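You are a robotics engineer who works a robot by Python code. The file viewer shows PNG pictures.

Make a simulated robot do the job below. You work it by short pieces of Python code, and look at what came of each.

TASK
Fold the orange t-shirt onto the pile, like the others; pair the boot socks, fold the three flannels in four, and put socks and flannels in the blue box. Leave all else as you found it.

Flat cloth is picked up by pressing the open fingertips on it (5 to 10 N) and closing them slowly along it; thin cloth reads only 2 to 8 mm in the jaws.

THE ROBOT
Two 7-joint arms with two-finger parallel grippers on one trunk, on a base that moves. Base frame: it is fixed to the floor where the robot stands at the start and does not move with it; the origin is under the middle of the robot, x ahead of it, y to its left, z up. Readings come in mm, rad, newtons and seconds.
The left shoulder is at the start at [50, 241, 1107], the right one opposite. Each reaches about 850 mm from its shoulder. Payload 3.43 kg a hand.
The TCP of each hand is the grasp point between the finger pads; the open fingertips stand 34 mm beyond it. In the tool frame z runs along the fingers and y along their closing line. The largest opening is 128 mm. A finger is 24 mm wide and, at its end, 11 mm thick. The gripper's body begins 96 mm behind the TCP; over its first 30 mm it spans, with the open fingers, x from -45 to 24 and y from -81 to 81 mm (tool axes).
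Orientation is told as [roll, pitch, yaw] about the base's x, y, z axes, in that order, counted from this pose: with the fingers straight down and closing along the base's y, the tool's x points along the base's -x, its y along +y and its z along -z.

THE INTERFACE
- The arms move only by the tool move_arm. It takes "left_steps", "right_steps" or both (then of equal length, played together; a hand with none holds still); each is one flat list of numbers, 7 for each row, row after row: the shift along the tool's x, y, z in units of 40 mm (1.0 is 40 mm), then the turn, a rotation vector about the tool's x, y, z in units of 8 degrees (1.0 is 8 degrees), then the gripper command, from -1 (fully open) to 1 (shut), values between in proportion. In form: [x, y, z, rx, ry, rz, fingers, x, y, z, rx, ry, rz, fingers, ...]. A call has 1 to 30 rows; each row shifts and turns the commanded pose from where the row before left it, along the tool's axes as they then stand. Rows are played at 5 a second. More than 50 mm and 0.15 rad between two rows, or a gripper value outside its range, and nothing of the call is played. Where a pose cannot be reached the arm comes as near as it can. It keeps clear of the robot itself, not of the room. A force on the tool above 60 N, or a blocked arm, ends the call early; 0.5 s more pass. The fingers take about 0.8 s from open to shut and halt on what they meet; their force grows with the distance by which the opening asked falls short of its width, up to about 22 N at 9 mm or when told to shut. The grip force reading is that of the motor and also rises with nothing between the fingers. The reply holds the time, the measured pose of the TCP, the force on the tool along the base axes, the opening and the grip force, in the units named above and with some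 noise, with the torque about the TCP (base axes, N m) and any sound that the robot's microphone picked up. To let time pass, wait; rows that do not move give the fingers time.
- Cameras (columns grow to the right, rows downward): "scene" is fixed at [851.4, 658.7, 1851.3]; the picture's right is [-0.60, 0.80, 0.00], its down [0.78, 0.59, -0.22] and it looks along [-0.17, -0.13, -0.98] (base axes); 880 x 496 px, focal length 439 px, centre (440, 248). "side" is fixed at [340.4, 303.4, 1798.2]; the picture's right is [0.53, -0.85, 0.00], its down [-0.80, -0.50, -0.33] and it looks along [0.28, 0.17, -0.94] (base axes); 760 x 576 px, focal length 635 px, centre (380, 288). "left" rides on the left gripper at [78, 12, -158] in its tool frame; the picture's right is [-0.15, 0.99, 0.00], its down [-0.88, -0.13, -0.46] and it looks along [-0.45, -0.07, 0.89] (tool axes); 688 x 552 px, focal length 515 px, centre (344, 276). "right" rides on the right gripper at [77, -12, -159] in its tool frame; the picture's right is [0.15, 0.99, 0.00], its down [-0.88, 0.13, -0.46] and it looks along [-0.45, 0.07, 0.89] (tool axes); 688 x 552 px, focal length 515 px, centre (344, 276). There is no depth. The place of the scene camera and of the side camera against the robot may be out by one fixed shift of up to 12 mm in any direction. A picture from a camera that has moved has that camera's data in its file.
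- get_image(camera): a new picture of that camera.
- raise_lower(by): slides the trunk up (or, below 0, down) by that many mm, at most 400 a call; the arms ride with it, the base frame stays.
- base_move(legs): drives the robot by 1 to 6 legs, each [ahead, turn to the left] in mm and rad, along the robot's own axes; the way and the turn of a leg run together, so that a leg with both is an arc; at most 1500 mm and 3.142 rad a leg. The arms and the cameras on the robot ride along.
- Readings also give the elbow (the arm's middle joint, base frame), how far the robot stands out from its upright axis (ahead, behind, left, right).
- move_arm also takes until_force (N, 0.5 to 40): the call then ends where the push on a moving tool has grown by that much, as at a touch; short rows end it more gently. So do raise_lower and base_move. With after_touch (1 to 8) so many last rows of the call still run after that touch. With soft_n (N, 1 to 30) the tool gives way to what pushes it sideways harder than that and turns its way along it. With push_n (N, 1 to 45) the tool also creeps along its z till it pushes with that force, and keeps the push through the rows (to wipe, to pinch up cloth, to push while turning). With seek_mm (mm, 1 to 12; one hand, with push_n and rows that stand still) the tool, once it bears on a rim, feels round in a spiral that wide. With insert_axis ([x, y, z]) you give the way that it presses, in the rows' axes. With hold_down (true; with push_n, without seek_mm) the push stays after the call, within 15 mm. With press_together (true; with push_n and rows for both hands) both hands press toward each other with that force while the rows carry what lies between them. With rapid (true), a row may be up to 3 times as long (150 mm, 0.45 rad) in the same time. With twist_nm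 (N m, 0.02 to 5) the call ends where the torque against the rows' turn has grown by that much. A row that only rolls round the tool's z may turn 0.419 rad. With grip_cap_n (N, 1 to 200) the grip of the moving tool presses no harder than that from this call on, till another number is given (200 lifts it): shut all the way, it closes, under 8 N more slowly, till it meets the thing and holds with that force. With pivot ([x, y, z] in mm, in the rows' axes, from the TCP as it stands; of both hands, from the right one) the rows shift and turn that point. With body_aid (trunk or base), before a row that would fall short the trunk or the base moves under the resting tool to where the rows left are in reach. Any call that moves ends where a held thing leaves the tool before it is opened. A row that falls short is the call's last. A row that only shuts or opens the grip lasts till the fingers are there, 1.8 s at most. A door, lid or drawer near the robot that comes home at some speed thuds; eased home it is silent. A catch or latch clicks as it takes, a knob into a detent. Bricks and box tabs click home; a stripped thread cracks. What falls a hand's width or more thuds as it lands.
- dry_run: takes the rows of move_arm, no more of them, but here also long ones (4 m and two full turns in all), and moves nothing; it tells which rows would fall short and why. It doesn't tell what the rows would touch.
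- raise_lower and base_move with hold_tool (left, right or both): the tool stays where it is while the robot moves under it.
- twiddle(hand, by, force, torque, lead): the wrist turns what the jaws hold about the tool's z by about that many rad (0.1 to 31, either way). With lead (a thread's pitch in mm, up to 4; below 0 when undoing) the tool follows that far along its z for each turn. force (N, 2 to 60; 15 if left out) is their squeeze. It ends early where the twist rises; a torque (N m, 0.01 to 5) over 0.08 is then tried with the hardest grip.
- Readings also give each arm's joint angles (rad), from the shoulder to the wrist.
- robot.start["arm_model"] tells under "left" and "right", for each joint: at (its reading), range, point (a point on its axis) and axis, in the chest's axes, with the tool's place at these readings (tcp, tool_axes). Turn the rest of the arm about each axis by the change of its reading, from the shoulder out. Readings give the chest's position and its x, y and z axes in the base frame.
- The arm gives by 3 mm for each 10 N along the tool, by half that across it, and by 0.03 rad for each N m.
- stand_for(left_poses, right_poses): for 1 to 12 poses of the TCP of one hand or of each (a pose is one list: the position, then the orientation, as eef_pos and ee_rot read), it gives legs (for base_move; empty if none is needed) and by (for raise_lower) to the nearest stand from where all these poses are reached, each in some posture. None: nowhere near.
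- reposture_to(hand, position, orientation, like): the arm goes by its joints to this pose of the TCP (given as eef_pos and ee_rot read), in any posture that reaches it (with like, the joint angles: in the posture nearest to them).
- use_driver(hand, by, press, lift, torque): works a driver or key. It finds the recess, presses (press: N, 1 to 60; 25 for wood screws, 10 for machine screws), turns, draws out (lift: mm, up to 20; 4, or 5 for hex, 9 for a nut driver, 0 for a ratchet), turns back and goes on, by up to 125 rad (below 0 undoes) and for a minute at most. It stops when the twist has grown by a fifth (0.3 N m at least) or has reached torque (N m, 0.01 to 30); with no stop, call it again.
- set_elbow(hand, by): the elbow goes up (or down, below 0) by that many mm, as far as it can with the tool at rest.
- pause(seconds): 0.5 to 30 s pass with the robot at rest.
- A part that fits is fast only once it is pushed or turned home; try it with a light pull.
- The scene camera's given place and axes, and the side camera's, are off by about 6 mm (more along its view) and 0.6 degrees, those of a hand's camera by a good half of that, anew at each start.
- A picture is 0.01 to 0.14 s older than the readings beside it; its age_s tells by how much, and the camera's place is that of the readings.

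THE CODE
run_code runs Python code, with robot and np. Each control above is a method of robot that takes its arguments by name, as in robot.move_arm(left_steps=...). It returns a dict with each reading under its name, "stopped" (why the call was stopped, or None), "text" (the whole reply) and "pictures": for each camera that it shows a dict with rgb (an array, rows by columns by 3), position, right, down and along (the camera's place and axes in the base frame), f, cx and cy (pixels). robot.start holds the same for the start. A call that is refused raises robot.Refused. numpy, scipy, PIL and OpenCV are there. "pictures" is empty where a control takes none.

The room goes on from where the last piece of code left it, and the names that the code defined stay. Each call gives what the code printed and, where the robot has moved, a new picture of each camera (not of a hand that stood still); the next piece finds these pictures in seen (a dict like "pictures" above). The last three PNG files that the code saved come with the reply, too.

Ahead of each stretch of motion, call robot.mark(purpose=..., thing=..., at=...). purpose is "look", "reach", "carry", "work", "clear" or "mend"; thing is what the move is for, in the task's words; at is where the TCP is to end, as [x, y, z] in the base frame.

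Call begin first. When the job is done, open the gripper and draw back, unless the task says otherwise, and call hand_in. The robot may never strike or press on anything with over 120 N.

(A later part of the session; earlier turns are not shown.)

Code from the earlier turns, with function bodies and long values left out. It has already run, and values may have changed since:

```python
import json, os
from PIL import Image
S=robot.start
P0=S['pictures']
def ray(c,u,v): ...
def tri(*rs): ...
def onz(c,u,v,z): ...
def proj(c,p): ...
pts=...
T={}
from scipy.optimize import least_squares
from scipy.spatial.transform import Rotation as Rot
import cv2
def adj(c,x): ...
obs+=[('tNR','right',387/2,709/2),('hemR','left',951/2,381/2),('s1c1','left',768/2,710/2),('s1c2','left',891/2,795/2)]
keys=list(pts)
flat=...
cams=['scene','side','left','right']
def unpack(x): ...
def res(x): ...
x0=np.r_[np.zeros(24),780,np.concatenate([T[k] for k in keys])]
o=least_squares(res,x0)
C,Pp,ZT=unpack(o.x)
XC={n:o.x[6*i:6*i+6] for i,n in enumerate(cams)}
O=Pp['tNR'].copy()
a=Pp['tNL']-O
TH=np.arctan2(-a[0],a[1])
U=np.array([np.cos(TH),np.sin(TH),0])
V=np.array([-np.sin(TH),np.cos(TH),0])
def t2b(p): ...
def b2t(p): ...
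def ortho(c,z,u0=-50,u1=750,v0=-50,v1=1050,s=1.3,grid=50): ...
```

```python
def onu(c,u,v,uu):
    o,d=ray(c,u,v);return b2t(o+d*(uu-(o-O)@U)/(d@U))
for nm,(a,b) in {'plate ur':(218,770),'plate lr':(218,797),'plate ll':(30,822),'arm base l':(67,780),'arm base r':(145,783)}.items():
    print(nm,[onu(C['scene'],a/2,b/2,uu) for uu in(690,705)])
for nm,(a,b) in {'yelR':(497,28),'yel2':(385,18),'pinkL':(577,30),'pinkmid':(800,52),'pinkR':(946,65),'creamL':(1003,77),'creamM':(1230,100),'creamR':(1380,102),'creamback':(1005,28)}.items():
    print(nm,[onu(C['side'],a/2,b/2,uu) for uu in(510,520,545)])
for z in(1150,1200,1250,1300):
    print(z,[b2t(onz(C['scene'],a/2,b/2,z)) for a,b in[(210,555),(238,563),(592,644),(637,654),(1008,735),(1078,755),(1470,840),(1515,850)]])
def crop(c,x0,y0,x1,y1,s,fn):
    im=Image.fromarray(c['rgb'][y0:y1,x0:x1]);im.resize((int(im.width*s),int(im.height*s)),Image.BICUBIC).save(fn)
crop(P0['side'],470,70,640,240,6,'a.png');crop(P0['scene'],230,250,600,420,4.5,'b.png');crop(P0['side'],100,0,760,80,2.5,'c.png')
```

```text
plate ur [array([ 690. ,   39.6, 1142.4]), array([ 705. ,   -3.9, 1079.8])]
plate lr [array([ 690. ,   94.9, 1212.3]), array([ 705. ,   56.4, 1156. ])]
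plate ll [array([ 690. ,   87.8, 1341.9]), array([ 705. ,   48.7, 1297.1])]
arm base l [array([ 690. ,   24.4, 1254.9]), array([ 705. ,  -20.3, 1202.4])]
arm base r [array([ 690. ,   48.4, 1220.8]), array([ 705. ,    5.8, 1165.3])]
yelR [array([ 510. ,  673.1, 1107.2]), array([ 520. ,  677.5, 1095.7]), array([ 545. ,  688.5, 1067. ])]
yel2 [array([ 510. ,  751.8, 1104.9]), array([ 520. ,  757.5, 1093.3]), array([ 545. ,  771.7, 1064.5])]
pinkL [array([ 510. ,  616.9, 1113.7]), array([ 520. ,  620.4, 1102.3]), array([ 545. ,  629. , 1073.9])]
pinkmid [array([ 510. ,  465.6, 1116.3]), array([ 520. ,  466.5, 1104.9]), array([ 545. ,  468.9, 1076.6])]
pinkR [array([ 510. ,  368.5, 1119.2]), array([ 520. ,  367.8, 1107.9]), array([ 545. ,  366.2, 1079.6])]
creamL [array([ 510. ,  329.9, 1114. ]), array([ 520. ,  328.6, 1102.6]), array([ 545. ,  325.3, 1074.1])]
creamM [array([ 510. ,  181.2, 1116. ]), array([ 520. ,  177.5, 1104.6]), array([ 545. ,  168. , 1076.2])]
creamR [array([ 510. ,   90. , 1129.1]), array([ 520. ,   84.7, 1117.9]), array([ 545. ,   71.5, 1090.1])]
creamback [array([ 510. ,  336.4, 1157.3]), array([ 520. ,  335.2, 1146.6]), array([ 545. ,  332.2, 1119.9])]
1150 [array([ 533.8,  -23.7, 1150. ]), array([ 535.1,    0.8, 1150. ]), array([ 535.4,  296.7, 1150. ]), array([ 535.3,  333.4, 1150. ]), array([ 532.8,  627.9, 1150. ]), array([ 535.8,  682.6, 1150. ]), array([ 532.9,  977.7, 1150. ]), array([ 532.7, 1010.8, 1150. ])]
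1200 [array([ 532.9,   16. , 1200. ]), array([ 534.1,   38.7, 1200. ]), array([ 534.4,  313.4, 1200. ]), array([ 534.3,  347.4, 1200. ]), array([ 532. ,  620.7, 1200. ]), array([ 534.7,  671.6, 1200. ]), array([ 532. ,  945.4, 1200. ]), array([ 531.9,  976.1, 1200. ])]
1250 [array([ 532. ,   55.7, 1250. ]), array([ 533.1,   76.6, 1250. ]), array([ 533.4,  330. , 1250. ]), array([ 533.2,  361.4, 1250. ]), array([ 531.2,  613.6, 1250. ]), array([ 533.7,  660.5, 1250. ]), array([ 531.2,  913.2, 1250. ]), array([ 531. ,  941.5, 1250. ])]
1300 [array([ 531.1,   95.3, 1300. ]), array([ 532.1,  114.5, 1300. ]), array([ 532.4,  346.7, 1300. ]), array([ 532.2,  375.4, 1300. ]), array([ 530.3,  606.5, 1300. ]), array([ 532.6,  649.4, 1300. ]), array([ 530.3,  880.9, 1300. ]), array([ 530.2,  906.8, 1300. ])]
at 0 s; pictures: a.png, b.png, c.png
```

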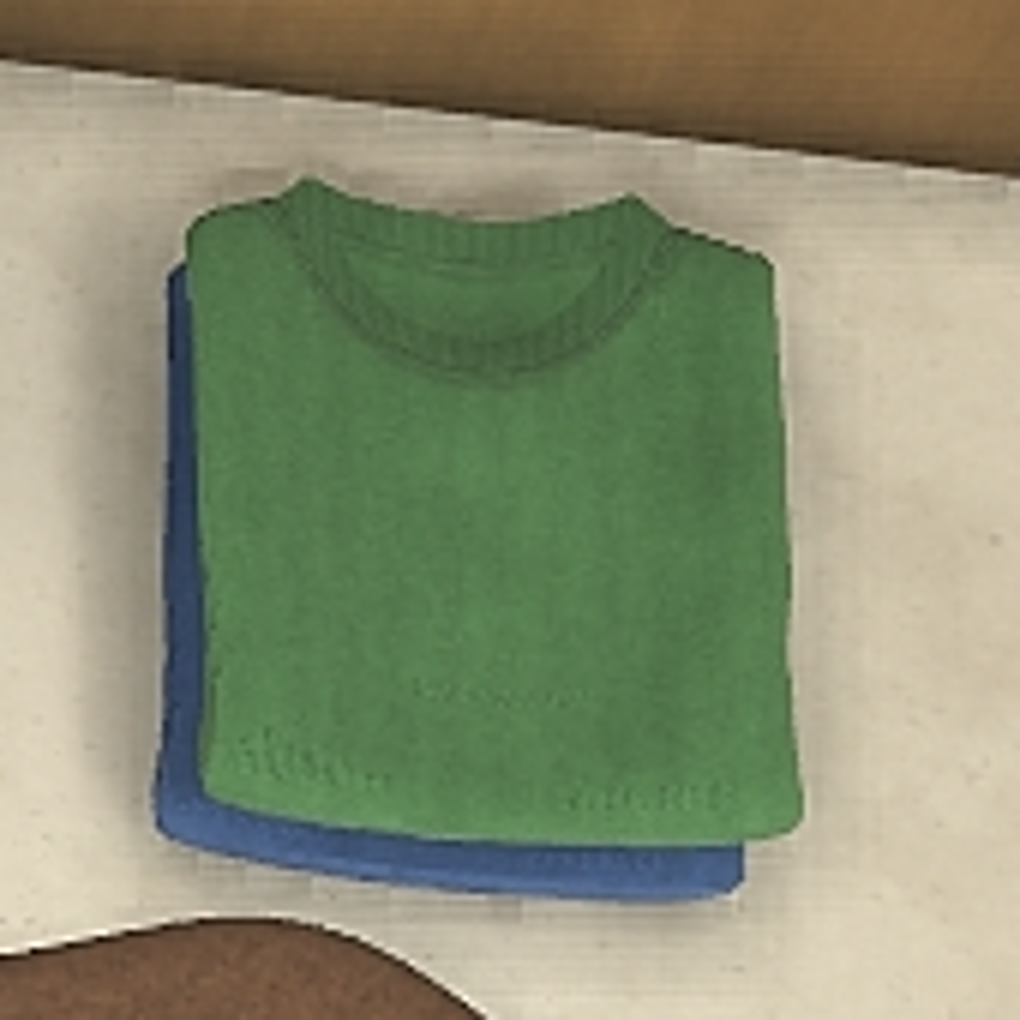

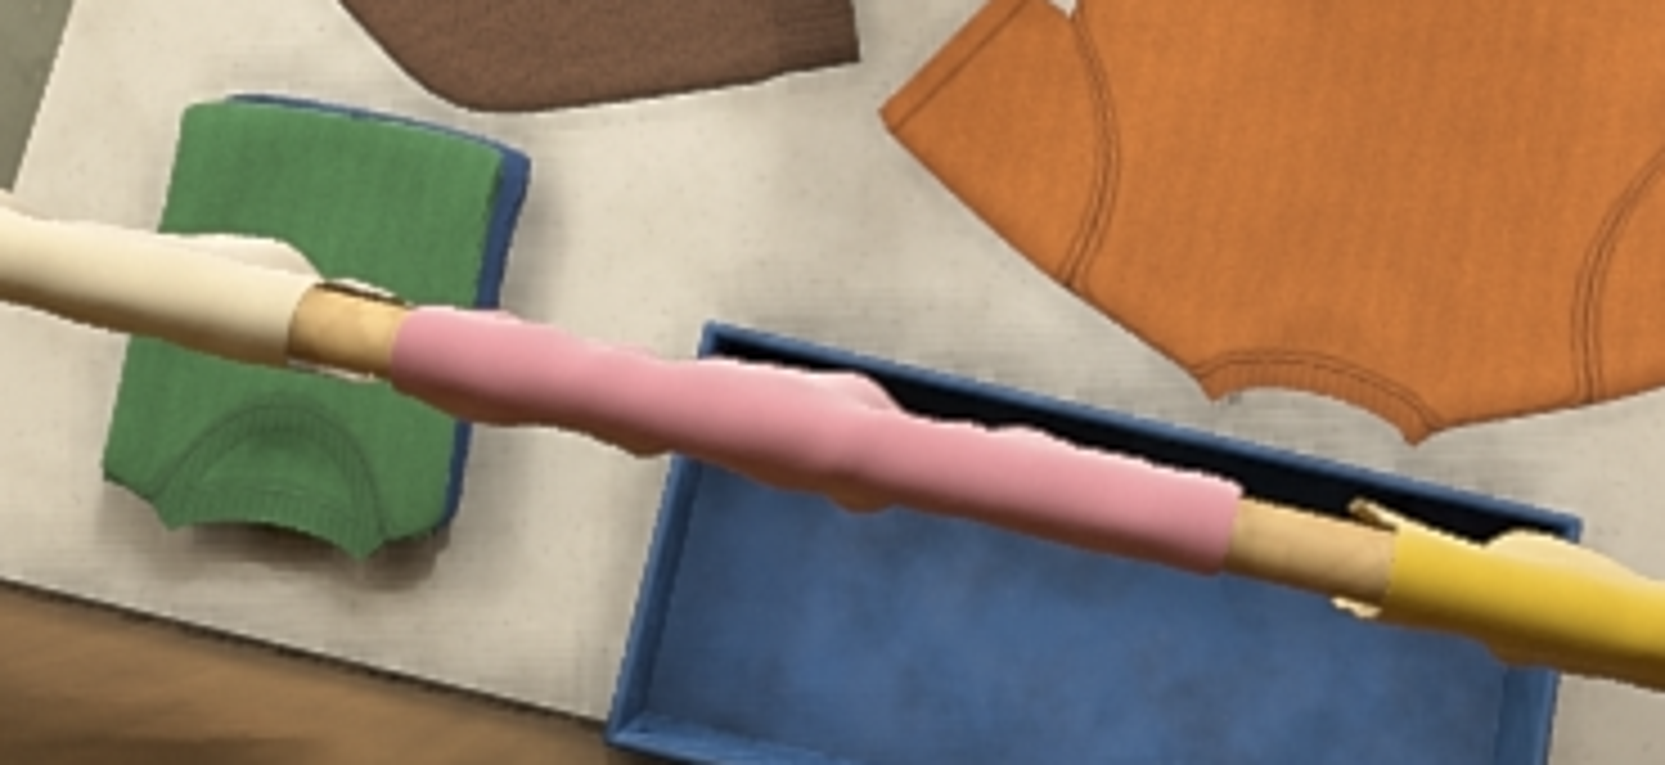

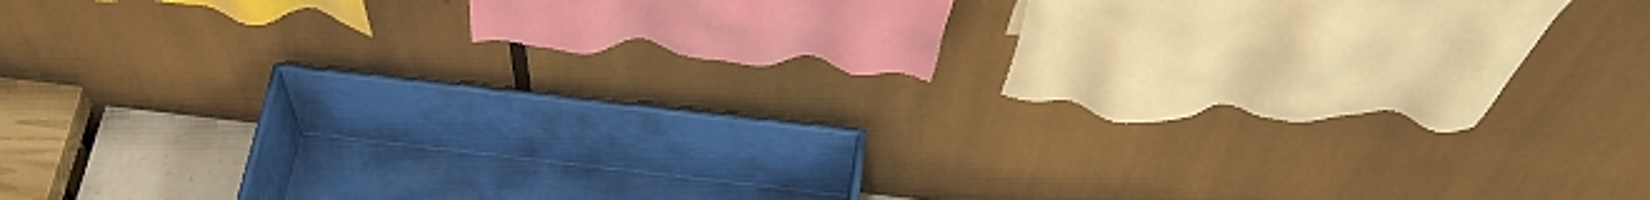

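```python
print('foot R',b2t(tri(ray(C['right'],318,140),ray(C['left'],218,200))[0]), b2t(onz(C['right'],318,140,0)),b2t(onz(C['left'],218,200,0)))
print('foot R side',b2t(onz(C['side'],1030/2,957/2,0)),'foot L side',b2t(onz(C['side'],395/2,866/2,0)))
for z in(0,200,400,600,740):
    print(z,'legL in left cam',b2t(onz(C['left'],650,42,z)),'legR in right cam', b2t(onz(C['right'],275,318,z)), 'side L',b2t(onz(C['side'],285/2,822/2,z)),'side R',b2t(onz(C['side'],1130/2,942/2,z)))
for z in(100,300,400,500):
    print(z,'wheelL',onz(C['scene'],962/2,225/2,z),'wheelR',onz(C['scene'],820/2,130/2,z),'kneeL',onz(C['scene'],880/2,190/2,z),'kneeR',onz(C['scene'],770/2,120/2,z))
crop(P0['scene'],280,0,560,160,5,'a.png')
```

```text
foot R [ 42.9  43.6 -53.9] [29.8 49.8  0. ] [37.3 64.4  0. ]
foot R side [29.4 56.9  0. ] foot L side [ 30.1 940.3   0. ]
0 legL in left cam [ 249.9 1026.2    0. ] legR in right cam [ 416.2 -179.1    0. ] side L [  68.3 1107.6    0. ] side R [ 67.7 -76.9   0. ]
200 legL in left cam [183.9 939.9 200. ] legR in right cam [ 304.9 -115.2  200. ] side L [  50.3 1030.   200. ] side R [ 49.7 -23.1 200. ]
400 legL in left cam [117.9 853.6 400. ] legR in right cam [193.5 -51.3 400. ] side L [ 32.3 952.4 400. ] side R [ 31.8  30.8 400. ]
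600 legL in left cam [ 51.9 767.3 600. ] legR in right cam [ 82.2  12.6 600. ] side L [ 14.3 874.8 600. ] side R [ 13.9  84.6 600. ]
740 legL in left cam [  5.7 706.9 740. ] legR in right cam [  4.2  57.4 740. ] side L [  1.7 820.5 740. ] side R [  1.3 122.3 740. ]
100 wheelL [-44.4 202.3 100. ] wheelR [ -46.4 -190.4  100. ] kneeL [ -6.2   7.3 100. ] kneeR [   0.3 -296.7  100. ]
300 wheelL [ 58.7 254.6 300. ] wheelR [ 57.  -93.2 300. ] kneeL [ 92.6  81.9 300. ] kneeR [  98.4 -187.2  300. ]
400 wheelL [110.3 280.7 400. ] wheelR [108.7 -44.5 400. ] kneeL [142.  119.2 400. ] kneeR [ 147.4 -132.5  400. ]
500 wheelL [161.9 306.9 500. ] wheelR [160.4   4.1 500. ] kneeL [191.4 156.6 500. ] kneeR [196.4 -77.8 500. ]
at 0 s; pictures: a.png
```

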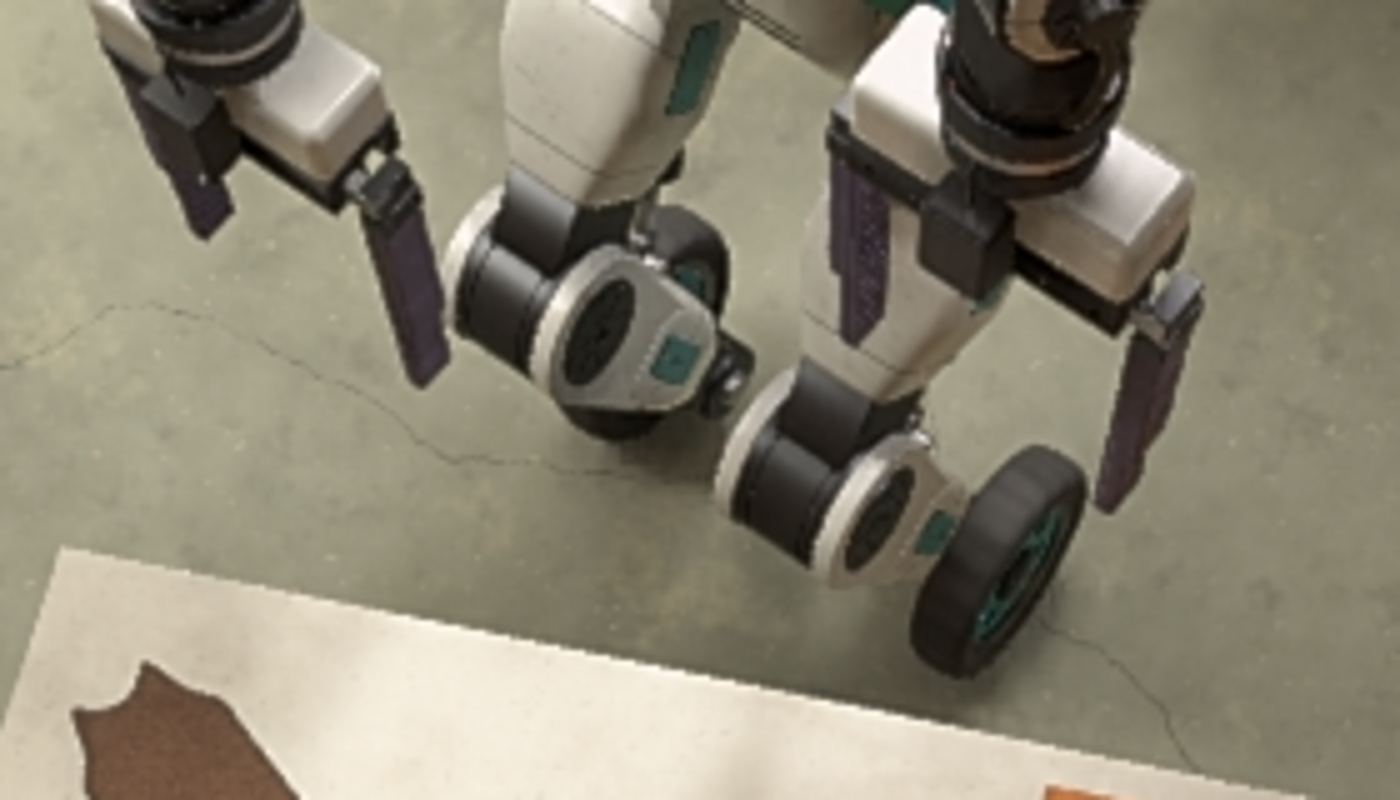

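```python
import time
print(os.cpu_count())
AM=S['arm_model']
R0=np.diag([-1.,1,-1])
RT=Rot.from_euler('z',TH).as_matrix()   # table axes -> base axes
def rv(a,t):
    K=np.array([[0,-a[2],a[1]],[a[2],0,-a[0]],[-a[1],a[0],0]]);return np.eye(3)+np.sin(t)*K+(1-np.cos(t))*K@K
MD={}
for h in AM:
    m=AM[h];ax=np.array(m['axis']);ax/=np.linalg.norm(ax,axis=1)[:,None]
    MD[h]=dict(at=np.array(m['at']),pt=np.array(m['point']),ax=ax,tcp=np.array(m['tcp']),R=Rot.from_matrix(np.array(m['tool_axes']).T).as_matrix(),rng=np.array(m['range']))
def fk(h,q):
    m=MD[h];R=np.eye(3);t=np.zeros(3);P=[];A=[]
    for i in range(7):
        P.append(R@m['pt'][i]+t);A.append(R@m['ax'][i])
        Ri=rv(m['ax'][i],q[i]-m['at'][i]);t=R@(m['pt'][i]-Ri@m['pt'][i])+t;R=R@Ri
    return R@m['tcp']+t,R@m['R'],np.array(P),np.array(A)
def ik(h,p,R,q0,it=60,mid=0.0):
    q=np.array(q0,float);rg=MD[h]['rng'];lo=rg[:,0]+.03;hi=rg[:,1]-.03
    for k in range(it):
        pp,RR,P,A=fk(h,q)
        e=np.r_[(p-pp)/300,Rot.from_matrix(R@RR.T).as_rotvec()]
        J=np.r_[np.cross(A,pp-P).T/300,A.T]
        if np.linalg.norm(e)<1e-3 and (k>8 or not mid): break
        x=(q-rg.mean(1))/(rg[:,1]-rg[:,0])*2
        W=np.diag(1/(1+20*np.abs(x)**10))
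        Ji=W@J.T@np.linalg.inv(J@W@J.T+1e-3*np.eye(6))
        dq=Ji@e
        if mid and k<it-10: dq+=(np.eye(7)-Ji@J)@(-mid*x**5)
        n=np.abs(dq).max()
        if n>.3:dq*=.3/n
        q=np.clip(q+dq,lo,hi)
    pp,RR,P,A=fk(h,q)
    return q,np.linalg.norm(p-pp),np.linalg.norm(Rot.from_matrix(R@RR.T).as_rotvec())
def E(*a):
    # tool orientation in table axes: turns applied in order, e.g. E('z',90,'x',30), degrees, from straight down
    R=R0.copy()
    for ax,d in zip(a[::2],a[1::2]): R=Rot.from_euler(ax,d,degrees=True).as_matrix()@R
    return R
def tochest(st,p,R):
    Rz=Rot.from_euler('z',st[2],degrees=True).as_matrix()
    return Rz.T@(np.array(p,float)-[st[0],st[1],st[3]]),Rz.T@R
def interp(keys,step=40,ang=0.14):
    out=[keys[0]]
    for (p0,Ra),(p1,Rb) in zip(keys[:-1],keys[1:]):
        p0=np.array(p0,float);p1=np.array(p1,float);r=Rot.from_matrix(Ra.T@Rb).as_rotvec()
        n=max(1,int(np.ceil(max(np.linalg.norm(p1-p0)/step,np.linalg.norm(r)/ang))))
        for i in range(1,n+1): out.append((p0+(p1-p0)*i/n,Ra@Rot.from_rotvec(r*i/n).as_matrix()))
    return out
def track(h,st,poses,q0):
    q=np.array(q0);Q=[];er=[]
    for p,R in poses:
        pc,Rc=tochest(st,p,R);q,e1,e2=ik(h,pc,Rc,q,mid=0.1);Q.append(q);er.append((e1,e2))
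    return np.array(Q),np.array(er)
np.set_printoptions(precision=2)
for h in AM: print(h,fk(h,MD[h]['at'])[0]); 
for h in AM:
    p,R,P,A=fk(h,np.zeros(7));print(h,'zero',p,R,P,A,sep='\n')
```

```text
2
left [ 339.3  377.3 -104.6]
right [ 437.9   48.9 -185.9]
left
zero
[  50.11  241.   -845.97]
[[-1. -0.  0.]
 [-0.  1. -0.]
 [-0. -0. -1.]]
[[  50.    176.7     0.  ]
 [  50.    241.1     0.  ]
 [  50.01  241.05  -93.03]
 [  70.02  241.11 -310.02]
 [  50.01  241.06 -405.97]
 [  50.11  241.   -609.97]
 [  50.17  241.06 -664.97]]
[[ 0. -1.  0.]
 [ 1.  0.  0.]
 [-0. -0.  1.]
 [ 0. -1. -0.]
 [-0.  0.  1.]
 [ 0. -1.  0.]
 [-0.  0.  1.]]
right
zero
[  49.97 -241.27 -845.97]
[[-1.  0. -0.]
 [ 0.  1. -0.]
 [ 0. -0. -1.]]
[[  50.   -176.8     0.  ]
 [  50.   -241.2     0.  ]
 [  50.04 -241.18  -92.99]
 [  70.05 -241.2  -309.97]
 [  49.99 -241.17 -405.97]
 [  49.97 -241.26 -609.97]
 [  49.96 -241.22 -664.97]]
[[ 0. -1.  0.]
 [-1.  0.  0.]
 [-0. -0. -1.]
 [ 0. -1.  0.]
 [-0. -0. -1.]
 [-0. -1.  0.]
 [-0. -0. -1.]]
at 0 s; pictures: none, as the robot has not moved
```

```python
def tip(p,R): return (np.array(p,float)-34*R[:,2],R)
def foldpath(p0,p1,yaw,t0,t1,n=10,hf=0.8,z0=775,z1=785,axis='x'):
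    p0=np.array(p0,float);p1=np.array(p1,float);w=np.linalg.norm(p1-p0)/2;out=[]
    for i in range(n+1):
        s=i/n;x=2*s-1;hh=hf*w*(1-abs(x)**1.6)
        R=E('z',yaw[0]+(yaw[1]-yaw[0])*s,axis,t0+(t1-t0)*s);p=p0+(p1-p0)*s
        out.append(tip([p[0],p[1],z0+(z1-z0)*s+hh],R))
    return out
def segd(a,b,c,d):
    t=np.linspace(0,1,9)[:,None];A=a+(b-a)*t;B=c+(d-c)*t
    return np.linalg.norm(A[:,None]-B[None],axis=2).min()
def caps(h,q):
    p,R,P,A=fk(h,q);z=R[:,2];y=R[:,1];x=R[:,0]
    return [(P[1],P[3],55),(P[3],P[5],50),(P[5],p-130*z,45),(p-115*z-70*y,p-115*z+70*y,35),(p-158*z+70*x,p-158*z+85*x,25),(p-90*z,p+25*z,25)]
def clear(ql,qr):
    return min(segd(a,b,c,d)-r1-r2 for a,b,r1 in caps('left',ql) for c,d,r2 in caps('right',qr))
def marg(h,Q):
    rg=MD[h]['rng'];return np.minimum(Q-rg[:,0],rg[:,1]-Q).min(0)
def ev(st,L,Rr,name):
    res={}
    for h,ps in(('left',L),('right',Rr)):
        if ps is None: continue
        q0=MD[h]['at'];p,R=fk(h,q0)[:2];Rz=Rot.from_euler('z',st[2],degrees=True).as_matrix()
        pre=interp([(Rz@p+[st[0],st[1],st[3]],Rz@R),ps[0]],80,.3)
        q=track(h,st,pre,q0)[0][-1];res[h]=track(h,st,ps,q)
    s=name+' '
    for h in res: s+=f"| {h} err {res[h][1].max(0)} marg {marg(h,res[h][0])} "
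    if len(res)==2: s+='clear %.0f'%min(clear(a,b) for a,b in zip(res['left'][0],res['right'][0]))
    print(s);return res
t=time.time()
for st in[(-190,600,0,1107),(-190,540,0,1107),(-190,540,0,1050),(-190,660,0,1107)]:
    print(st)
    ev(st,foldpath((345,945),(345,662),(-58,-122),0,45),foldpath((75,868),(75,740),(90,90),0,45),'Lfold')
    ev(st,foldpath((345,481),(345,764),(-122,-58),0,-45),foldpath((75,558),(75,686),(90,90),0,-45),'Rfold')
print(time.time()-t)
```

```text
(-190, 600, 0, 1107)
Lfold | left err [324.63   0.89] marg [0.03 0.03 1.43 1.07 0.67 0.3  2.33] | right err [137.43   0.25] marg [1.12 0.03 0.55 0.33 0.46 0.41 0.03] clear 49
Rfold | left err [341.83   0.71] marg [0.03 0.03 1.41 1.07 0.03 0.93 1.79] | right err [129.02   0.33] marg [1.19 0.03 0.59 0.26 1.23 0.03 0.03] clear 43
(-190, 540, 0, 1107)
Lfold | left err [280.35   0.77] marg [0.03 0.03 1.48 1.08 0.59 0.32 2.14] | right err [233.99   0.44] marg [1.22 0.03 0.58 0.48 0.49 0.44 0.03] clear 40
Rfold | left err [287.72   0.61] marg [0.03 0.03 1.46 1.07 0.03 0.91 1.7 ] | right err [216.05   0.52] marg [1.27 0.03 0.65 0.43 1.26 0.03 0.03] clear 19
(-190, 540, 0, 1050)
Lfold | left err [260.13   0.72] marg [0.03 0.03 1.35 1.11 0.65 0.19 2.18] | right err [223.51   0.43] marg [1.1  0.03 0.63 0.41 0.64 0.44 0.03] clear 31
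Rfold | left err [267.04   0.58] marg [0.03 0.03 1.34 1.09 0.03 0.76 1.8 ] | right err [198.79   0.56] marg [1.17 0.03 0.69 0.41 1.34 0.03 0.03] clear 30
(-190, 660, 0, 1107)
Lfold | left err [370.33   1.  ] marg [0.03 0.03 1.38 1.07 0.76 0.29 2.41] | right err [37.8   0.07] marg [1.07 0.03 0.48 0.2  0.45 0.4  0.09] clear 72
Rfold | left err [397.06   0.81] marg [0.03 0.03 1.37 1.06 0.03 0.94 1.89] | right err [52.92  0.16] marg [1.11 0.03 0.47 0.13 1.19 0.03 0.1 ] clear 87
3.4275596141815186
at 0 s; pictures: none, as the robot has not moved
```

```python
import warnings;warnings.filterwarnings('ignore')
RG=MD['left']['rng'];MY=np.diag([1.,-1,1])
PS=np.linspace(-np.pi,np.pi,72,endpoint=False)
def wrap(a): return (a+np.pi)%(2*np.pi)-np.pi
def allik(h,p,R):
    # chest frame; returns (2 shoulder,2 wrist,72,7) or None
    if h=='right': p=MY@p;R=MY@R@MY
    W=p-236*R[:,2]-np.array([50,241.1,0]);d=np.linalg.norm(W)
    la=np.hypot(20,310);lb=np.hypot(20,300);c=(d*d-la*la-lb*lb)/(2*la*lb)
    if c>np.cos(0.15) or c<-1: return None
    j4=np.arccos(c)+np.arctan2(20,310)+np.arctan2(20,300)
    R4=rv([0,-1,0],j4);a=np.array([20,0,-310.]);w0=a+R4@np.array([-20,0,-300.])
    def fr(w,e):
        w=w/np.linalg.norm(w);e=e-w*(e@w);e/=np.linalg.norm(e);return np.c_[w,e,np.cross(w,e)]
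    Rb=fr(W,np.array([0,0,1.]))@fr(w0,a).T
    R3=Rot.from_rotvec(PS[:,None]*W/d).as_matrix()@Rb
    e=Rot.from_matrix(R3).as_euler('YXZ')
    s=[np.c_[-e[:,0],e[:,1],e[:,2]],np.c_[-(e[:,0]+np.pi),np.pi-e[:,1],e[:,2]+np.pi]]
    Rw=np.transpose(R3@R4,(0,2,1))@R@R0.T
    e=Rot.from_matrix(Rw).as_euler('ZYZ')
    w=[np.c_[e[:,0],-e[:,1],e[:,2]],np.c_[e[:,0]+np.pi,e[:,1],e[:,2]+np.pi]]
    out=np.zeros((2,2,72,7))
    for i in range(2):
        for j in range(2): out[i,j]=wrap(np.c_[s[i],np.full(72,j4),w[j]])
    return out
def best(h,st,poses,show=False):
    # best smallest joint margin along the path for wrist branches j6<0, j6>0 (natural shoulder branch)
    A=[allik(h,*tochest(st,p,R)) for p,R in poses]
    if any(a is None for a in A): return [(-9,None),(-9,None)]
    A=np.array(A)[:,0];out=[]
    for j in range(2):
        Q=A[:,j];M=np.minimum(Q-RG[:,0],RG[:,1]-Q).min(2);M[:,np.abs(PS)>2.4]=-9
        val=M[0];bk=[]
        for k in range(1,len(Q)):
            ok=np.abs(Q[k][:,None]-Q[k-1][None]).max(2)<0.5
            c=np.where(ok,val[None]-1e-3*np.abs(Q[k][:,None]-Q[k-1][None]).sum(2),-9);b=c.argmax(1);val=np.minimum(c.max(1),M[k])+1e-3*M[k];bk.append(b)
        i=val.argmax();idx=[i]
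        for b in bk[::-1]: idx.append(b[idx[-1]])
        idx=idx[::-1];out.append((round(float(val.max()),2),np.array([Q[k][i] for k,i in enumerate(idx)])))
    return out
for h in AM:
    p,R=fk(h,MD[h]['at'])[:2];a=allik(h,p,R).reshape(-1,7);print(a[np.abs(a-MD[h]['at']).sum(1).argmin()],MD[h]['at'])
def flip(ps): return [(p,R@np.diag([-1.,-1,1])) for p,R in ps]
def sc(h,st,ps): return [b[0] for b in best(h,st,ps)]+[b[0] for b in best(h,st,flip(ps))]
for t1 in(45,25):
  print('tilt',t1)
  for st in[(-170,v,hd,1080) for v in(500,600,700) for hd in(-15,0,15)]:
    Ls=foldpath((345,945),(345,662),(-58,-122),0,t1);Lh=foldpath((75,868),(75,740),(90,90),0,t1)
    Rs=foldpath((345,481),(345,764),(-122,-58),0,-t1);Rh=foldpath((75,558),(75,686),(90,90),0,-t1)
    print(st,'Lfold Lsl/Rhem',max(sc('left',st,Ls)),max(sc('right',st,Lh)),' Lhem/Rsl',max(sc('left',st,Lh)),max(sc('right',st,Ls)),
      '| Rfold Lsl/Rhem',max(sc('left',st,Rs)),max(sc('right',st,Rh)),' Lhem/Rsl',max(sc('left',st,Rh)),max(sc('right',st,Rs)))
```

```text
[-0.01  2.06  0.19  2.07  2.08 -1.48  0.53] [-0.02  2.04  0.2   2.07  2.07 -1.49  0.53]
[ 1.59  0.06 -1.44  1.43 -1.57  1.71 -1.77] [ 1.6   0.06 -1.45  1.43 -1.56  1.7  -1.77]
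tilt 45
(-170, 500, -15, 1080) Lfold Lsl/Rhem 0.24 -9  Lhem/Rsl -0.38 -9 | Rfold Lsl/Rhem 0.67 -9  Lhem/Rsl -0.32 -9
(-170, 500, 0, 1080) Lfold Lsl/Rhem 0.26 -9  Lhem/Rsl -0.14 -9 | Rfold Lsl/Rhem 0.46 -9  Lhem/Rsl -0.11 -9
(-170, 500, 15, 1080) Lfold Lsl/Rhem -0.12 -0.47  Lhem/Rsl 0.12 -9 | Rfold Lsl/Rhem -0.01 -9  Lhem/Rsl 0.12 -9
(-170, 600, -15, 1080) Lfold Lsl/Rhem 0.22 -0.56  Lhem/Rsl -0.32 -9 | Rfold Lsl/Rhem 0.54 -0.6  Lhem/Rsl -0.3 -9
(-170, 600, 0, 1080) Lfold Lsl/Rhem -0.04 -0.28  Lhem/Rsl -0.11 -9 | Rfold Lsl/Rhem 0.08 -0.31  Lhem/Rsl -0.09 -9
(-170, 600, 15, 1080) Lfold Lsl/Rhem -9 0.01  Lhem/Rsl 0.1 -9 | Rfold Lsl/Rhem -9 -0.06  Lhem/Rsl 0.14 -9
(-170, 700, -15, 1080) Lfold Lsl/Rhem -9 -0.17  Lhem/Rsl -0.27 -9 | Rfold Lsl/Rhem 0.11 -0.21  Lhem/Rsl -0.2 -9
(-170, 700, 0, 1080) Lfold Lsl/Rhem -9 0.04  Lhem/Rsl -0.06 -9 | Rfold Lsl/Rhem -9 -0.02  Lhem/Rsl 0.01 -9
(-170, 700, 15, 1080) Lfold Lsl/Rhem -9 -0.16  Lhem/Rsl -0.14 -9 | Rfold Lsl/Rhem -9 -0.24  Lhem/Rsl -0.09 -9
tilt 25
(-170, 500, -15, 1080) Lfold Lsl/Rhem 0.29 -9  Lhem/Rsl -0.32 -9 | Rfold Lsl/Rhem 0.61 -0.78  Lhem/Rsl -0.32 -9
(-170, 500, 0, 1080) Lfold Lsl/Rhem 0.42 -9  Lhem/Rsl -0.11 -9 | Rfold Lsl/Rhem 0.46 -0.42  Lhem/Rsl -0.11 -9
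(-170, 500, 15, 1080) Lfold Lsl/Rhem 0.22 -0.47  Lhem/Rsl 0.12 -9 | Rfold Lsl/Rhem -0.01 -0.1  Lhem/Rsl 0.12 -9
(-170, 600, -15, 1080) Lfold Lsl/Rhem 0.39 -0.56  Lhem/Rsl -0.32 -9 | Rfold Lsl/Rhem 0.54 -0.27  Lhem/Rsl -0.28 -9
(-170, 600, 0, 1080) Lfold Lsl/Rhem 0.3 -0.28  Lhem/Rsl -0.11 -9 | Rfold Lsl/Rhem 0.08 -0.04  Lhem/Rsl -0.07 -9
(-170, 600, 15, 1080) Lfold Lsl/Rhem -0.23 0.01  Lhem/Rsl 0.12 -9 | Rfold Lsl/Rhem -9 -0.0  Lhem/Rsl 0.15 -9
(-170, 700, -15, 1080) Lfold Lsl/Rhem 0.36 -0.17  Lhem/Rsl -0.27 -9 | Rfold Lsl/Rhem 0.11 0.04  Lhem/Rsl -0.14 -9
(-170, 700, 0, 1080) Lfold Lsl/Rhem -9 0.06  Lhem/Rsl -0.06 -9 | Rfold Lsl/Rhem -9 -0.02  Lhem/Rsl 0.07 -9
(-170, 700, 15, 1080) Lfold Lsl/Rhem -9 -0.08  Lhem/Rsl 0.12 -9 | Rfold Lsl/Rhem -9 -0.24  Lhem/Rsl -0.08 0.28
at 0 s; pictures: none, as the robot has not moved
```

```python
def pm(h,st,p,R):
    a=allik(h,*tochest(st,p,R))
    if a is None: return np.array([-9,-9.])
    Q=a[0][:,np.abs(PS)<2.4];return np.minimum(Q-RG[:,0],RG[:,1]-Q).min(2).max(1)
def pm4(h,st,p,R): return np.r_[pm(h,st,*tip(p,R)),pm(h,st,*tip(p,R@np.diag([-1.,-1,1])))]
def rot_range(h,st,p0,p1,sg,yaws,need=0.12):
    # largest turn of the hand with the fold that the arm allows
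    bst=(-99,)
    for yw in yaws:
        s={t:pm4(h,st,[*p0,775],E('z',yw[0],'x',sg*t)) for t in(-30,-15,0,15,30)}
        e={t:np.max([pm4(h,st,[*p1,790],E('z',yw[1],'x',sg*t,'y',-l)) for l in(0,20)],0) for t in(0,15,30,45,60)}
        for a in s:
            for b in e:
                if np.minimum(s[a],e[b]).max()>need and b-a>bst[0]: bst=(b-a,a,b,yw)
    return bst
t=time.time()
for st in[(-180-abs(hd)*1.5,v,hd,1070) for v,hd in[(500,0),(500,15),(500,30),(580,0),(580,15),(580,30),(650,-15),(650,0),(650,15),(713,0),(713,-15),(713,15),(800,-15),(800,-30),(900,-30)]]:
    ys=[(-90,-90),(-58,-100)];yh=[(-90,-90)];yr=[(-90,-90),(-122,-80)]
    f=lambda b:b[:3]
    print(st,'Lfold Lsl/Rhem',f(rot_range('left',st,(335,940),(335,667),1,ys)),f(rot_range('right',st,(75,868),(75,740),1,yh)),'Lhem/Rsl',f(rot_range('left',st,(75,868),(75,740),1,yh)),f(rot_range('right',st,(335,940),(335,667),1,ys)),
     '| Rfold Lsl/Rhem',f(rot_range('left',st,(335,486),(335,759),-1,yr)),f(rot_range('right',st,(75,558),(75,686),-1,yh)),'Lhem/Rsl',f(rot_range('left',st,(75,558),(75,686),-1,yh)),f(rot_range('right',st,(335,486),(335,759),-1,yr)))
print(time.time()-t)
```

```text
(-180.0, 500, 0, 1070) Lfold Lsl/Rhem (90, -30, 60) (-99,) Lhem/Rsl (90, -30, 60) (-99,) | Rfold Lsl/Rhem (75, -15, 60) (-99,) Lhem/Rsl (90, -30, 60) (-99,)
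(-202.5, 500, 15, 1070) Lfold Lsl/Rhem (30, 0, 30) (30, 30, 60) Lhem/Rsl (90, -30, 60) (-99,) | Rfold Lsl/Rhem (45, 15, 60) (15, -15, 0) Lhem/Rsl (75, -15, 60) (-99,)
(-225.0, 500, 30, 1070) Lfold Lsl/Rhem (-99,) (45, 15, 60) Lhem/Rsl (75, -30, 45) (-99,) | Rfold Lsl/Rhem (-99,) (30, 0, 30) Lhem/Rsl (60, 0, 60) (45, -30, 15)
(-180.0, 580, 0, 1070) Lfold Lsl/Rhem (75, -30, 45) (30, 30, 60) Lhem/Rsl (90, -30, 60) (-99,) | Rfold Lsl/Rhem (60, 0, 60) (0, 0, 0) Lhem/Rsl (75, -15, 60) (-99,)
(-202.5, 580, 15, 1070) Lfold Lsl/Rhem (45, -30, 15) (45, 15, 60) Lhem/Rsl (75, -30, 45) (-99,) | Rfold Lsl/Rhem (-99,) (0, 15, 15) Lhem/Rsl (60, 0, 60) (30, -30, 0)
(-225.0, 580, 30, 1070) Lfold Lsl/Rhem (-99,) (15, 0, 15) Lhem/Rsl (60, -30, 30) (30, 30, 60) | Rfold Lsl/Rhem (-99,) (30, 15, 45) Lhem/Rsl (45, 15, 60) (60, -30, 30)
(-202.5, 650, -15, 1070) Lfold Lsl/Rhem (75, -30, 45) (30, 30, 60) Lhem/Rsl (-99,) (-99,) | Rfold Lsl/Rhem (60, 0, 60) (30, -30, 0) Lhem/Rsl (-99,) (-99,)
(-180.0, 650, 0, 1070) Lfold Lsl/Rhem (60, -30, 30) (45, 15, 60) Lhem/Rsl (15, 30, 45) (-99,) | Rfold Lsl/Rhem (45, 15, 60) (0, 15, 15) Lhem/Rsl (0, 0, 0) (30, -30, 0)
(-202.5, 650, 15, 1070) Lfold Lsl/Rhem (30, -30, 0) (15, 0, 15) Lhem/Rsl (60, -30, 30) (30, 30, 60) | Rfold Lsl/Rhem (-99,) (15, 15, 30) Lhem/Rsl (45, 15, 60) (45, -30, 15)
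(-180.0, 713, 0, 1070) Lfold Lsl/Rhem (45, -30, 15) (0, 15, 15) Lhem/Rsl (0, 30, 30) (30, 30, 60) | Rfold Lsl/Rhem (30, 30, 60) (0, 30, 30) Lhem/Rsl (0, 15, 15) (45, -30, 15)
(-202.5, 713, -15, 1070) Lfold Lsl/Rhem (60, -30, 30) (30, 30, 60) Lhem/Rsl (15, 30, 45) (-99,) | Rfold Lsl/Rhem (45, 15, 60) (45, -30, 15) Lhem/Rsl (15, -15, 0) (-99,)
(-202.5, 713, 15, 1070) Lfold Lsl/Rhem (-99,) (15, -15, 0) Lhem/Rsl (45, -30, 15) (45, 15, 60) | Rfold Lsl/Rhem (-99,) (15, 30, 45) Lhem/Rsl (30, 30, 60) (60, -30, 30)
(-202.5, 800, -15, 1070) Lfold Lsl/Rhem (45, -30, 15) (60, 0, 60) Lhem/Rsl (15, 15, 30) (-99,) | Rfold Lsl/Rhem (30, 30, 60) (60, -30, 30) Lhem/Rsl (30, 0, 30) (45, -30, 15)
(-225.0, 800, -30, 1070) Lfold Lsl/Rhem (60, -30, 30) (45, 15, 60) Lhem/Rsl (15, 30, 45) (-99,) | Rfold Lsl/Rhem (45, 15, 60) (45, -30, 15) Lhem/Rsl (30, -15, 15) (-99,)
(-225.0, 900, -30, 1070) Lfold Lsl/Rhem (45, -30, 15) (60, 0, 60) Lhem/Rsl (15, 15, 30) (-99,) | Rfold Lsl/Rhem (-99,) (60, -30, 30) Lhem/Rsl (45, 0, 45) (-99,)
1.7753043174743652
at 0 s; pictures: none, as the robot has not moved
```

```python
def bpose(p,R):
    return list(map(float,t2b(p)))+list(map(float,Rot.from_matrix(RT@R@R0.T).as_euler('xyz')))
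def drive_end(x,y,h,legs):
    for d,a in legs:
        if abs(a)<1e-6: x+=d*np.cos(h);y+=d*np.sin(h)
        else: r=d/a;x+=r*(np.sin(h+a)-np.sin(h));y-=r*(np.cos(h+a)-np.cos(h))
        h+=a
    return x,y,h
for u in(300,400,450,500,550):
    try:
        r=robot.stand_for(left_poses=[bpose((u,850,810),E())],right_poses=[bpose((u,550,810),E())])
        print(u,{k:v for k,v in r.items() if k!='pictures'})
        if r.get('legs') is not None:
            x,y,h=drive_end(-.8,-2.4,.003,r['legs']);print('   ',b2t([x,y,0]),np.degrees(h-TH))
    except Exception as e: print(u,e)
for z in(0,700): print('trestle behind',b2t(onz(C['scene'],645,47,z)),b2t(onz(C['scene'],630,30,z)))
```

```text
300 {'stopped': None, 'text': 'legs: [[0.0, 1.03], [437.3, 0.0], [0.0, -0.506]]\nby: 0.0', 'legs': [[0.0, 1.03], [437.3, 0.0], [0.0, -0.506]], 'by': 0.0}
    [-173.28  526.86    0.  ] 6.056478153810302
400 {'stopped': None, 'text': 'legs: [[0.0, 1.293], [546.0, 0.0], [0.0, -1.031]]\nby: 0.0', 'legs': [[0.0, 1.293], [546.0, 0.0], [0.0, -1.031]], 'by': 0.0}
    [-181.18  694.71    0.  ] -8.955016078617268
450 {'stopped': None, 'text': 'legs: None\nby: None', 'legs': None, 'by': None}
500 {'stopped': None, 'text': 'legs: None\nby: None', 'legs': None, 'by': None}
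550 {'stopped': None, 'text': 'legs: None\nby: None', 'legs': None, 'by': None}
trestle behind [-1050.3   1176.53    -0.  ] [-1128.48  1094.93     0.  ]
trestle behind [-454.43  930.83  700.  ] [-502.96  880.16  700.  ]
at 0 s; pictures: scene, side
```

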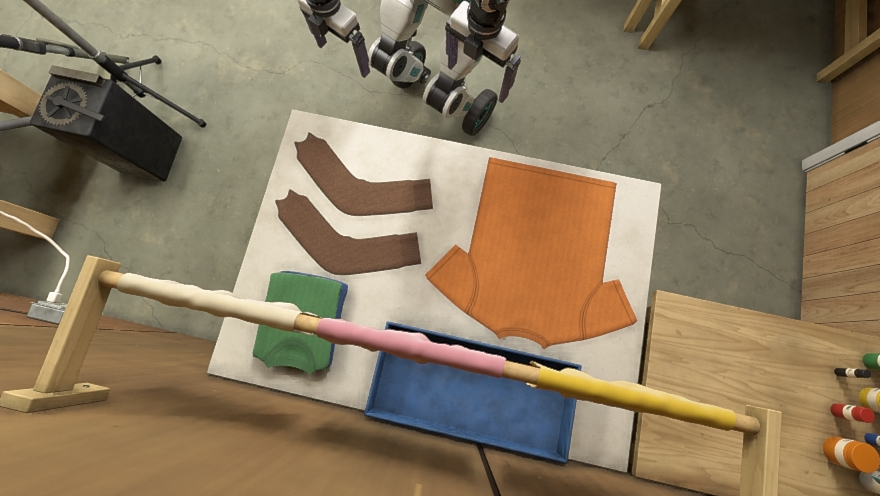

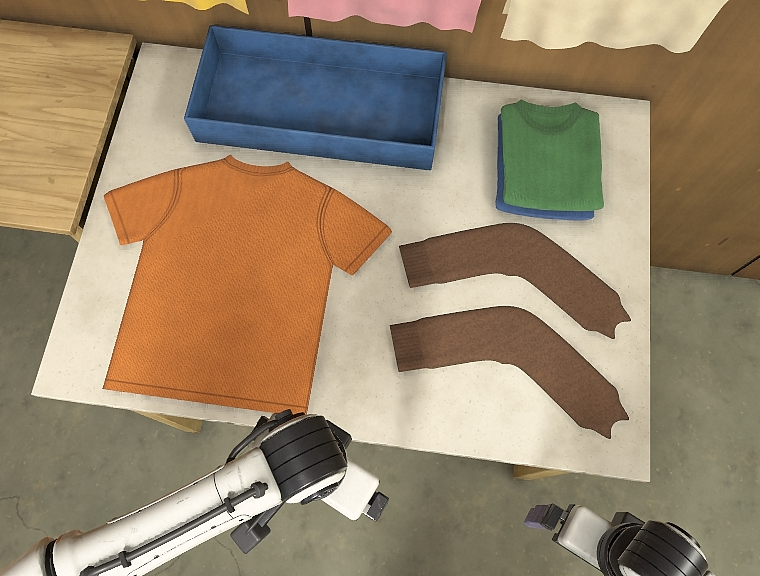

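```python
from scipy.interpolate import PchipInterpolator
from scipy.spatial.transform import Slerp
last=dict(S);GAP={'left':128.,'right':128.}
def upd(r):
    for k,v in r.items():
        if k!='pictures': last[k]=v
    return r
def cur(h):
    R=RT.T@Rot.from_euler('xyz',last[h+'_ee_rot']).as_matrix()@R0
    return b2t(last[h+'_eef_pos']),R
def curtip(h):
    p,R=cur(h);return p+34*R[:,2],R
def stand():
    x,y,hd=last['robot x, y, heading'];p=b2t([x,y,0]);return (p[0],p[1],np.degrees(hd-TH),last['chest position'][2])
def show(hs=('left','right')):
    print('t',last['time_s'],'stopped',last['stopped'],'stand',np.array(stand()))
    for h in hs:
        p,R=curtip(h);print(' ',h,'tip',p,'z',R[:,2],'x',R[:,0],'F',RT.T@np.array(last[h+'_force']),'gap',last[h+'_finger_gap'],'gf',last[h+'_gripper_force'],'q',np.array(last[h+'_joint angles']))
def curve(keys,w=None):
    # keys: (tip, R, gap); returns f(s), s in 0..1
    P=np.array([k[0] for k in keys],float);Rs=Rot.from_matrix([k[1] for k in keys]);G=np.array([k[2] for k in keys],float)
    if w is None: w=np.maximum(np.maximum(np.linalg.norm(np.diff(P,axis=0),axis=1),250*(Rs[:-1].inv()*Rs[1:]).magnitude()),1)
    t=np.r_[0,np.cumsum(w)];t=t/t[-1];fp=PchipInterpolator(t,P) if len(keys)>2 else (lambda s:P[0]+(P[1]-P[0])*s);fr=Slerp(t,Rs)
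    return lambda s:(np.array(fp(s)),fr(min(max(s,0),1)).as_matrix(),float(np.interp(s,t,G)))
def ease(n,a=2.,b=2.):
    i=np.arange(n)+.5;v=np.minimum(1,np.minimum(i/a,(n-i)/b)) if a and b else np.ones(n);return np.cumsum(v)/v.sum()
def plan(L=None,R=None,v=35,om=0.13,w=None,n=None,a=1.5,b=2.):
    F={}
    for h,ks in(('left',L),('right',R)):
        if ks is not None: F[h]=curve([(*curtip(h),GAP[h])]+list(ks),w)
    for m in range(n or 1,200):
        out={h:[f(s) for s in np.r_[0,ease(m,a,b)]] for h,f in F.items()};ok=True
        for h,ps in out.items():
            for A,B in zip(ps[:-1],ps[1:]):
                if np.linalg.norm(A[0]-B[0])>v or np.linalg.norm(tip(*A[:2])[0]-tip(*B[:2])[0])>47 or Rot.from_matrix(A[1].T@B[1]).magnitude()>om: ok=False;break
        if ok: return {h:ps[1:] for h,ps in out.items()}
def mkrows(h,ps,start=None):
    p,R=start or cur(h);rows=[]
    for t_,Rn,g in ps:
        pn=tip(t_,Rn)[0];rows.append(list(R.T@(pn-p)/40)+list(np.degrees(Rot.from_matrix(R.T@Rn).as_rotvec())/8)+[float(np.clip(1-g/64,-1,1))]);p,R=pn,Rn
    return [float(x) for r in rows for x in r]
def dry(pl,sub=None):
    n=len(next(iter(pl.values())));sub=sub or int(np.ceil(n/30))
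    r=robot.dry_run(**{h+'_steps':mkrows(h,ps[::-1][::sub][::-1]) for h,ps in pl.items()});print('dry',n,'rows:',r['text']);return r
def play(pl,**kw):
    n=len(next(iter(pl.values())));k=int(np.ceil(n/30));ed=np.linspace(0,n,k+1).round().astype(int)
    for i,j in zip(ed[:-1],ed[1:]):
        r=upd(robot.move_arm(**{h+'_steps':mkrows(h,ps[i:j]) for h,ps in pl.items()},**kw))
        for h,ps in pl.items(): GAP[h]=ps[j-1][2]
        if r['stopped']: print('STOPPED',r['stopped']);break
    ex=[l for l in r['text'].split('\n') if not any(l.startswith(x) for x in('time_s','left_','right_','trunk','robot x','stands','chest'))]
    if ex: print(ex)
    print('miss',{h:(curtip(h)[0]-ps[-1][0]).round(1).tolist() for h,ps in pl.items()})
    return r
def mark(p,th,at): robot.mark(purpose=p,thing=th,at=[round(float(x),1) for x in t2b(at)])
def arc(p0,p1,Ra,Rb,n=10,hf=0.8,pw=1.6,g=0):
    p0=np.array(p0,float);p1=np.array(p1,float);w=np.linalg.norm((p1-p0)[:2])/2;sl=Slerp([0,1],Rot.from_matrix([Ra,Rb]))
    return [(p0+(p1-p0)*s+[0,0,hf*w*(1-abs(2*s-1)**pw)],sl(s).as_matrix(),g) for s in np.linspace(0,1,n+1)]
def tc(ks): return [tip(k[0],k[1]) for k in ks]
def pair(st,L,Rr,name=''):
    o={}
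    for h,ks in(('left',L),('right',Rr)):
        o[h]=best(h,st,tc(ks))+best(h,st,flip(tc(ks)))
    b={h:max(o[h],key=lambda x:x[0]) for h in o}
    cl=min(clear(x,y) for x,y in zip(b['left'][1],b['right'][1])) if all(b[h][1] is not None for h in b) else None
    print(name,{h:[x[0] for x in o[h]] for h in o},'clear',cl);return o
for st in[(-205,750,-15,1070),(-205,770,-15,1107),(-205,770,-15,1070),(-205,790,-15,1070),(-205,770,-20,1070),(-205,770,-15,1030)]:
    print(st)
    pair(st,arc((345,945,775),(345,665,790),E('z',-58,'x',-20),E('z',-100,'x',20,'y',-20)),arc((75,870,775),(75,740,790),E('z',-90,'x',15),E('z',-90,'x',50)),'Lf')
    pair(st,arc((345,481,775),(345,761,790),E('z',-122,'x',-20,'y',-12),E('z',-80,'x',-55)),arc((75,556,775),(75,686,790),E('z',-90,'x',25),E('z',-90,'x',-20)),'Rf')
    pair(st,arc((40,775,775),(450,775,790),E('y',-10),E('y',-25)),arc((40,650,775),(450,650,790),E('y',-10),E('y',-30)),'Hf')
```

```text
(-205, 750, -15, 1070)
Lf {'left': [0.35, 0.13, 0.13, 0.35], 'right': [0.0, 0.22, 0.22, 0.0]} clear 17.466596741202224
Rf {'left': [0.36, 0.35, 0.35, 0.36], 'right': [0.0, 0.24, 0.24, 0.0]} clear 69.03578534072045
Hf {'left': [-0.04, -0.04, -0.04, -0.04], 'right': [0.12, 0.12, 0.12, 0.12]} clear -67.53906295548089
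(-205, 770, -15, 1107)
Lf {'left': [0.3, 0.1, 0.1, 0.3], 'right': [-0.02, 0.29, 0.29, -0.02]} clear 17.467550557556635
Rf {'left': [0.26, 0.26, 0.26, 0.26], 'right': [-0.02, 0.25, 0.25, -0.02]} clear 69.0454962922835
Hf {'left': [0.05, 0.05, 0.05, 0.05], 'right': [0.1, 0.1, 0.1, 0.1]} clear -67.53490709822647
(-205, 770, -15, 1070)
Lf {'left': [0.29, 0.14, 0.14, 0.29], 'right': [0.02, 0.28, 0.28, 0.02]} clear 17.459648561433013
Rf {'left': [0.27, 0.27, 0.27, 0.27], 'right': [0.05, 0.25, 0.25, 0.05]} clear 69.03558520518337
Hf {'left': [0.02, 0.02, 0.02, 0.02], 'right': [0.08, 0.08, 0.08, 0.08]} clear -67.53685146173524
(-205, 790, -15, 1070)
Lf {'left': [0.23, 0.12, 0.12, 0.23], 'right': [0.07, 0.27, 0.27, 0.07]} clear 17.453767705986948
Rf {'left': [0.18, 0.17, 0.17, 0.18], 'right': [0.06, 0.25, 0.25, 0.06]} clear 69.03635350435886
Hf {'left': [0.09, 0.09, 0.09, 0.09], 'right': [0.04, 0.04, 0.04, 0.04]} clear -67.53850168735818
(-205, 770, -20, 1070)
Lf {'left': [0.4, 0.08, 0.08, 0.4], 'right': [0.02, 0.21, 0.21, 0.02]} clear 17.46801196735389
Rf {'left': [0.43, 0.43, 0.43, 0.43], 'right': [0.02, 0.26, 0.26, 0.02]} clear 69.03825849016843
Hf {'left': [-0.03, -0.03, -0.03, -0.03], 'right': [0.14, 0.14, 0.14, 0.14]} clear -67.53455527539984
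(-205, 770, -15, 1030)
Lf {'left': [0.29, 0.17, 0.17, 0.29], 'right': [0.08, 0.26, 0.26, 0.08]} clear 17.46037027123448
Rf {'left': [0.28, 0.28, 0.28, 0.28], 'right': [0.11, 0.25, 0.25, 0.11]} clear 69.03093993381987
Hf {'left': [0.02, 0.02, 0.02, 0.02], 'right': [0.07, 0.07, 0.07, 0.07]} clear -67.54053591945592
at 0 s; pictures: none, as the robot has not moved
```

```python
def legs_to(u,v,hd,r=110):
    s=stand()
    def f(x):
        legs=[[0,x[0]],[x[1],0]];a=np.radians(hd-s[2])-x[0];legs.append([abs(a)*r,a])
        e=drive_end(s[0],s[1],np.radians(s[2]),legs);return legs,[e[0]-u,e[1]-v]
    a0=np.arctan2(v-s[1],u-s[0])-np.radians(s[2])
    o=least_squares(lambda x:f(x)[1],[a0,np.hypot(v-s[1],u-s[0])]);return [[float(a),float(b)] for a,b in f(o.x)[0]]
lg=legs_to(-205,758,-15);print(lg)
mark('reach','orange t-shirt',(345,945,900))
t=time.time();r=upd(robot.base_move(legs=lg));print(r['text'],time.time()-t);show()
```

```text
[[0.0, 1.5506103422861133], [466.8893650006388, 0.0], [153.3526736438796, -1.39411521494436]]
time_s: 10.3
left_eef_pos: [400.3, 979.5, 1001.8]
left_ee_rot: [0.0, 0.0, 0.112]
left_force: [-0.4, 0.4, 1.2]
left_moment: [-0.07, 0.28, -0.12]
left_finger_gap: 128.0
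left_gripper_force: 0.0
left_joint angles: [-0.019, 2.044, 0.204, 2.07, 2.07, -1.494, 0.534]
left_elbow: [119.0, 1087.0, 1251.0]
right_eef_pos: [534.3, 663.7, 920.3]
right_ee_rot: [0.0, 0.0, 0.112]
right_force: [1.7, -0.2, 0.0]
right_moment: [0.07, 0.39, 0.18]
right_finger_gap: 128.0
right_gripper_force: 0.1
right_joint angles: [1.599, 0.059, -1.447, 1.433, -1.562, 1.698, -1.765]
right_elbow: [490.0, 369.0, 1118.0]
trunk travel left (down, up): [-278.0, 123.0]
robot x, y, heading: [108.0, 569.5, 0.108]
stands out: [480.0, 280.0, 590.0, 300.0]
chest position: [104.9, 566.5, 1106.7]
chest axes: [[0.9937, 0.1116, -0.0002], [-0.1116, 0.9937, 0.0001], [0.0002, -0.0001, 1.0]] 4.8343281745910645
t 10.3 stopped None stand [-198.13  753.13  -17.95 1106.7 ]
  left tip [ 236.28 1007.75  967.8 ] z [ 0.  0. -1.] x [-0.95  0.3   0.  ] F [-0.2   0.53  1.2 ] gap 128.0 gf 0.0 q [-0.02  2.04  0.2   2.07  2.07 -1.49  0.53]
  right tip [229.42 664.76 886.3 ] z [ 0.  0. -1.] x [-0.95  0.3   0.  ] F [ 1.47 -0.88  0.  ] gap 128.0 gf 0.1 q [ 1.6   0.06 -1.45  1.43 -1.56  1.7  -1.76]
at 10 s; pictures: scene, right, left, side
```

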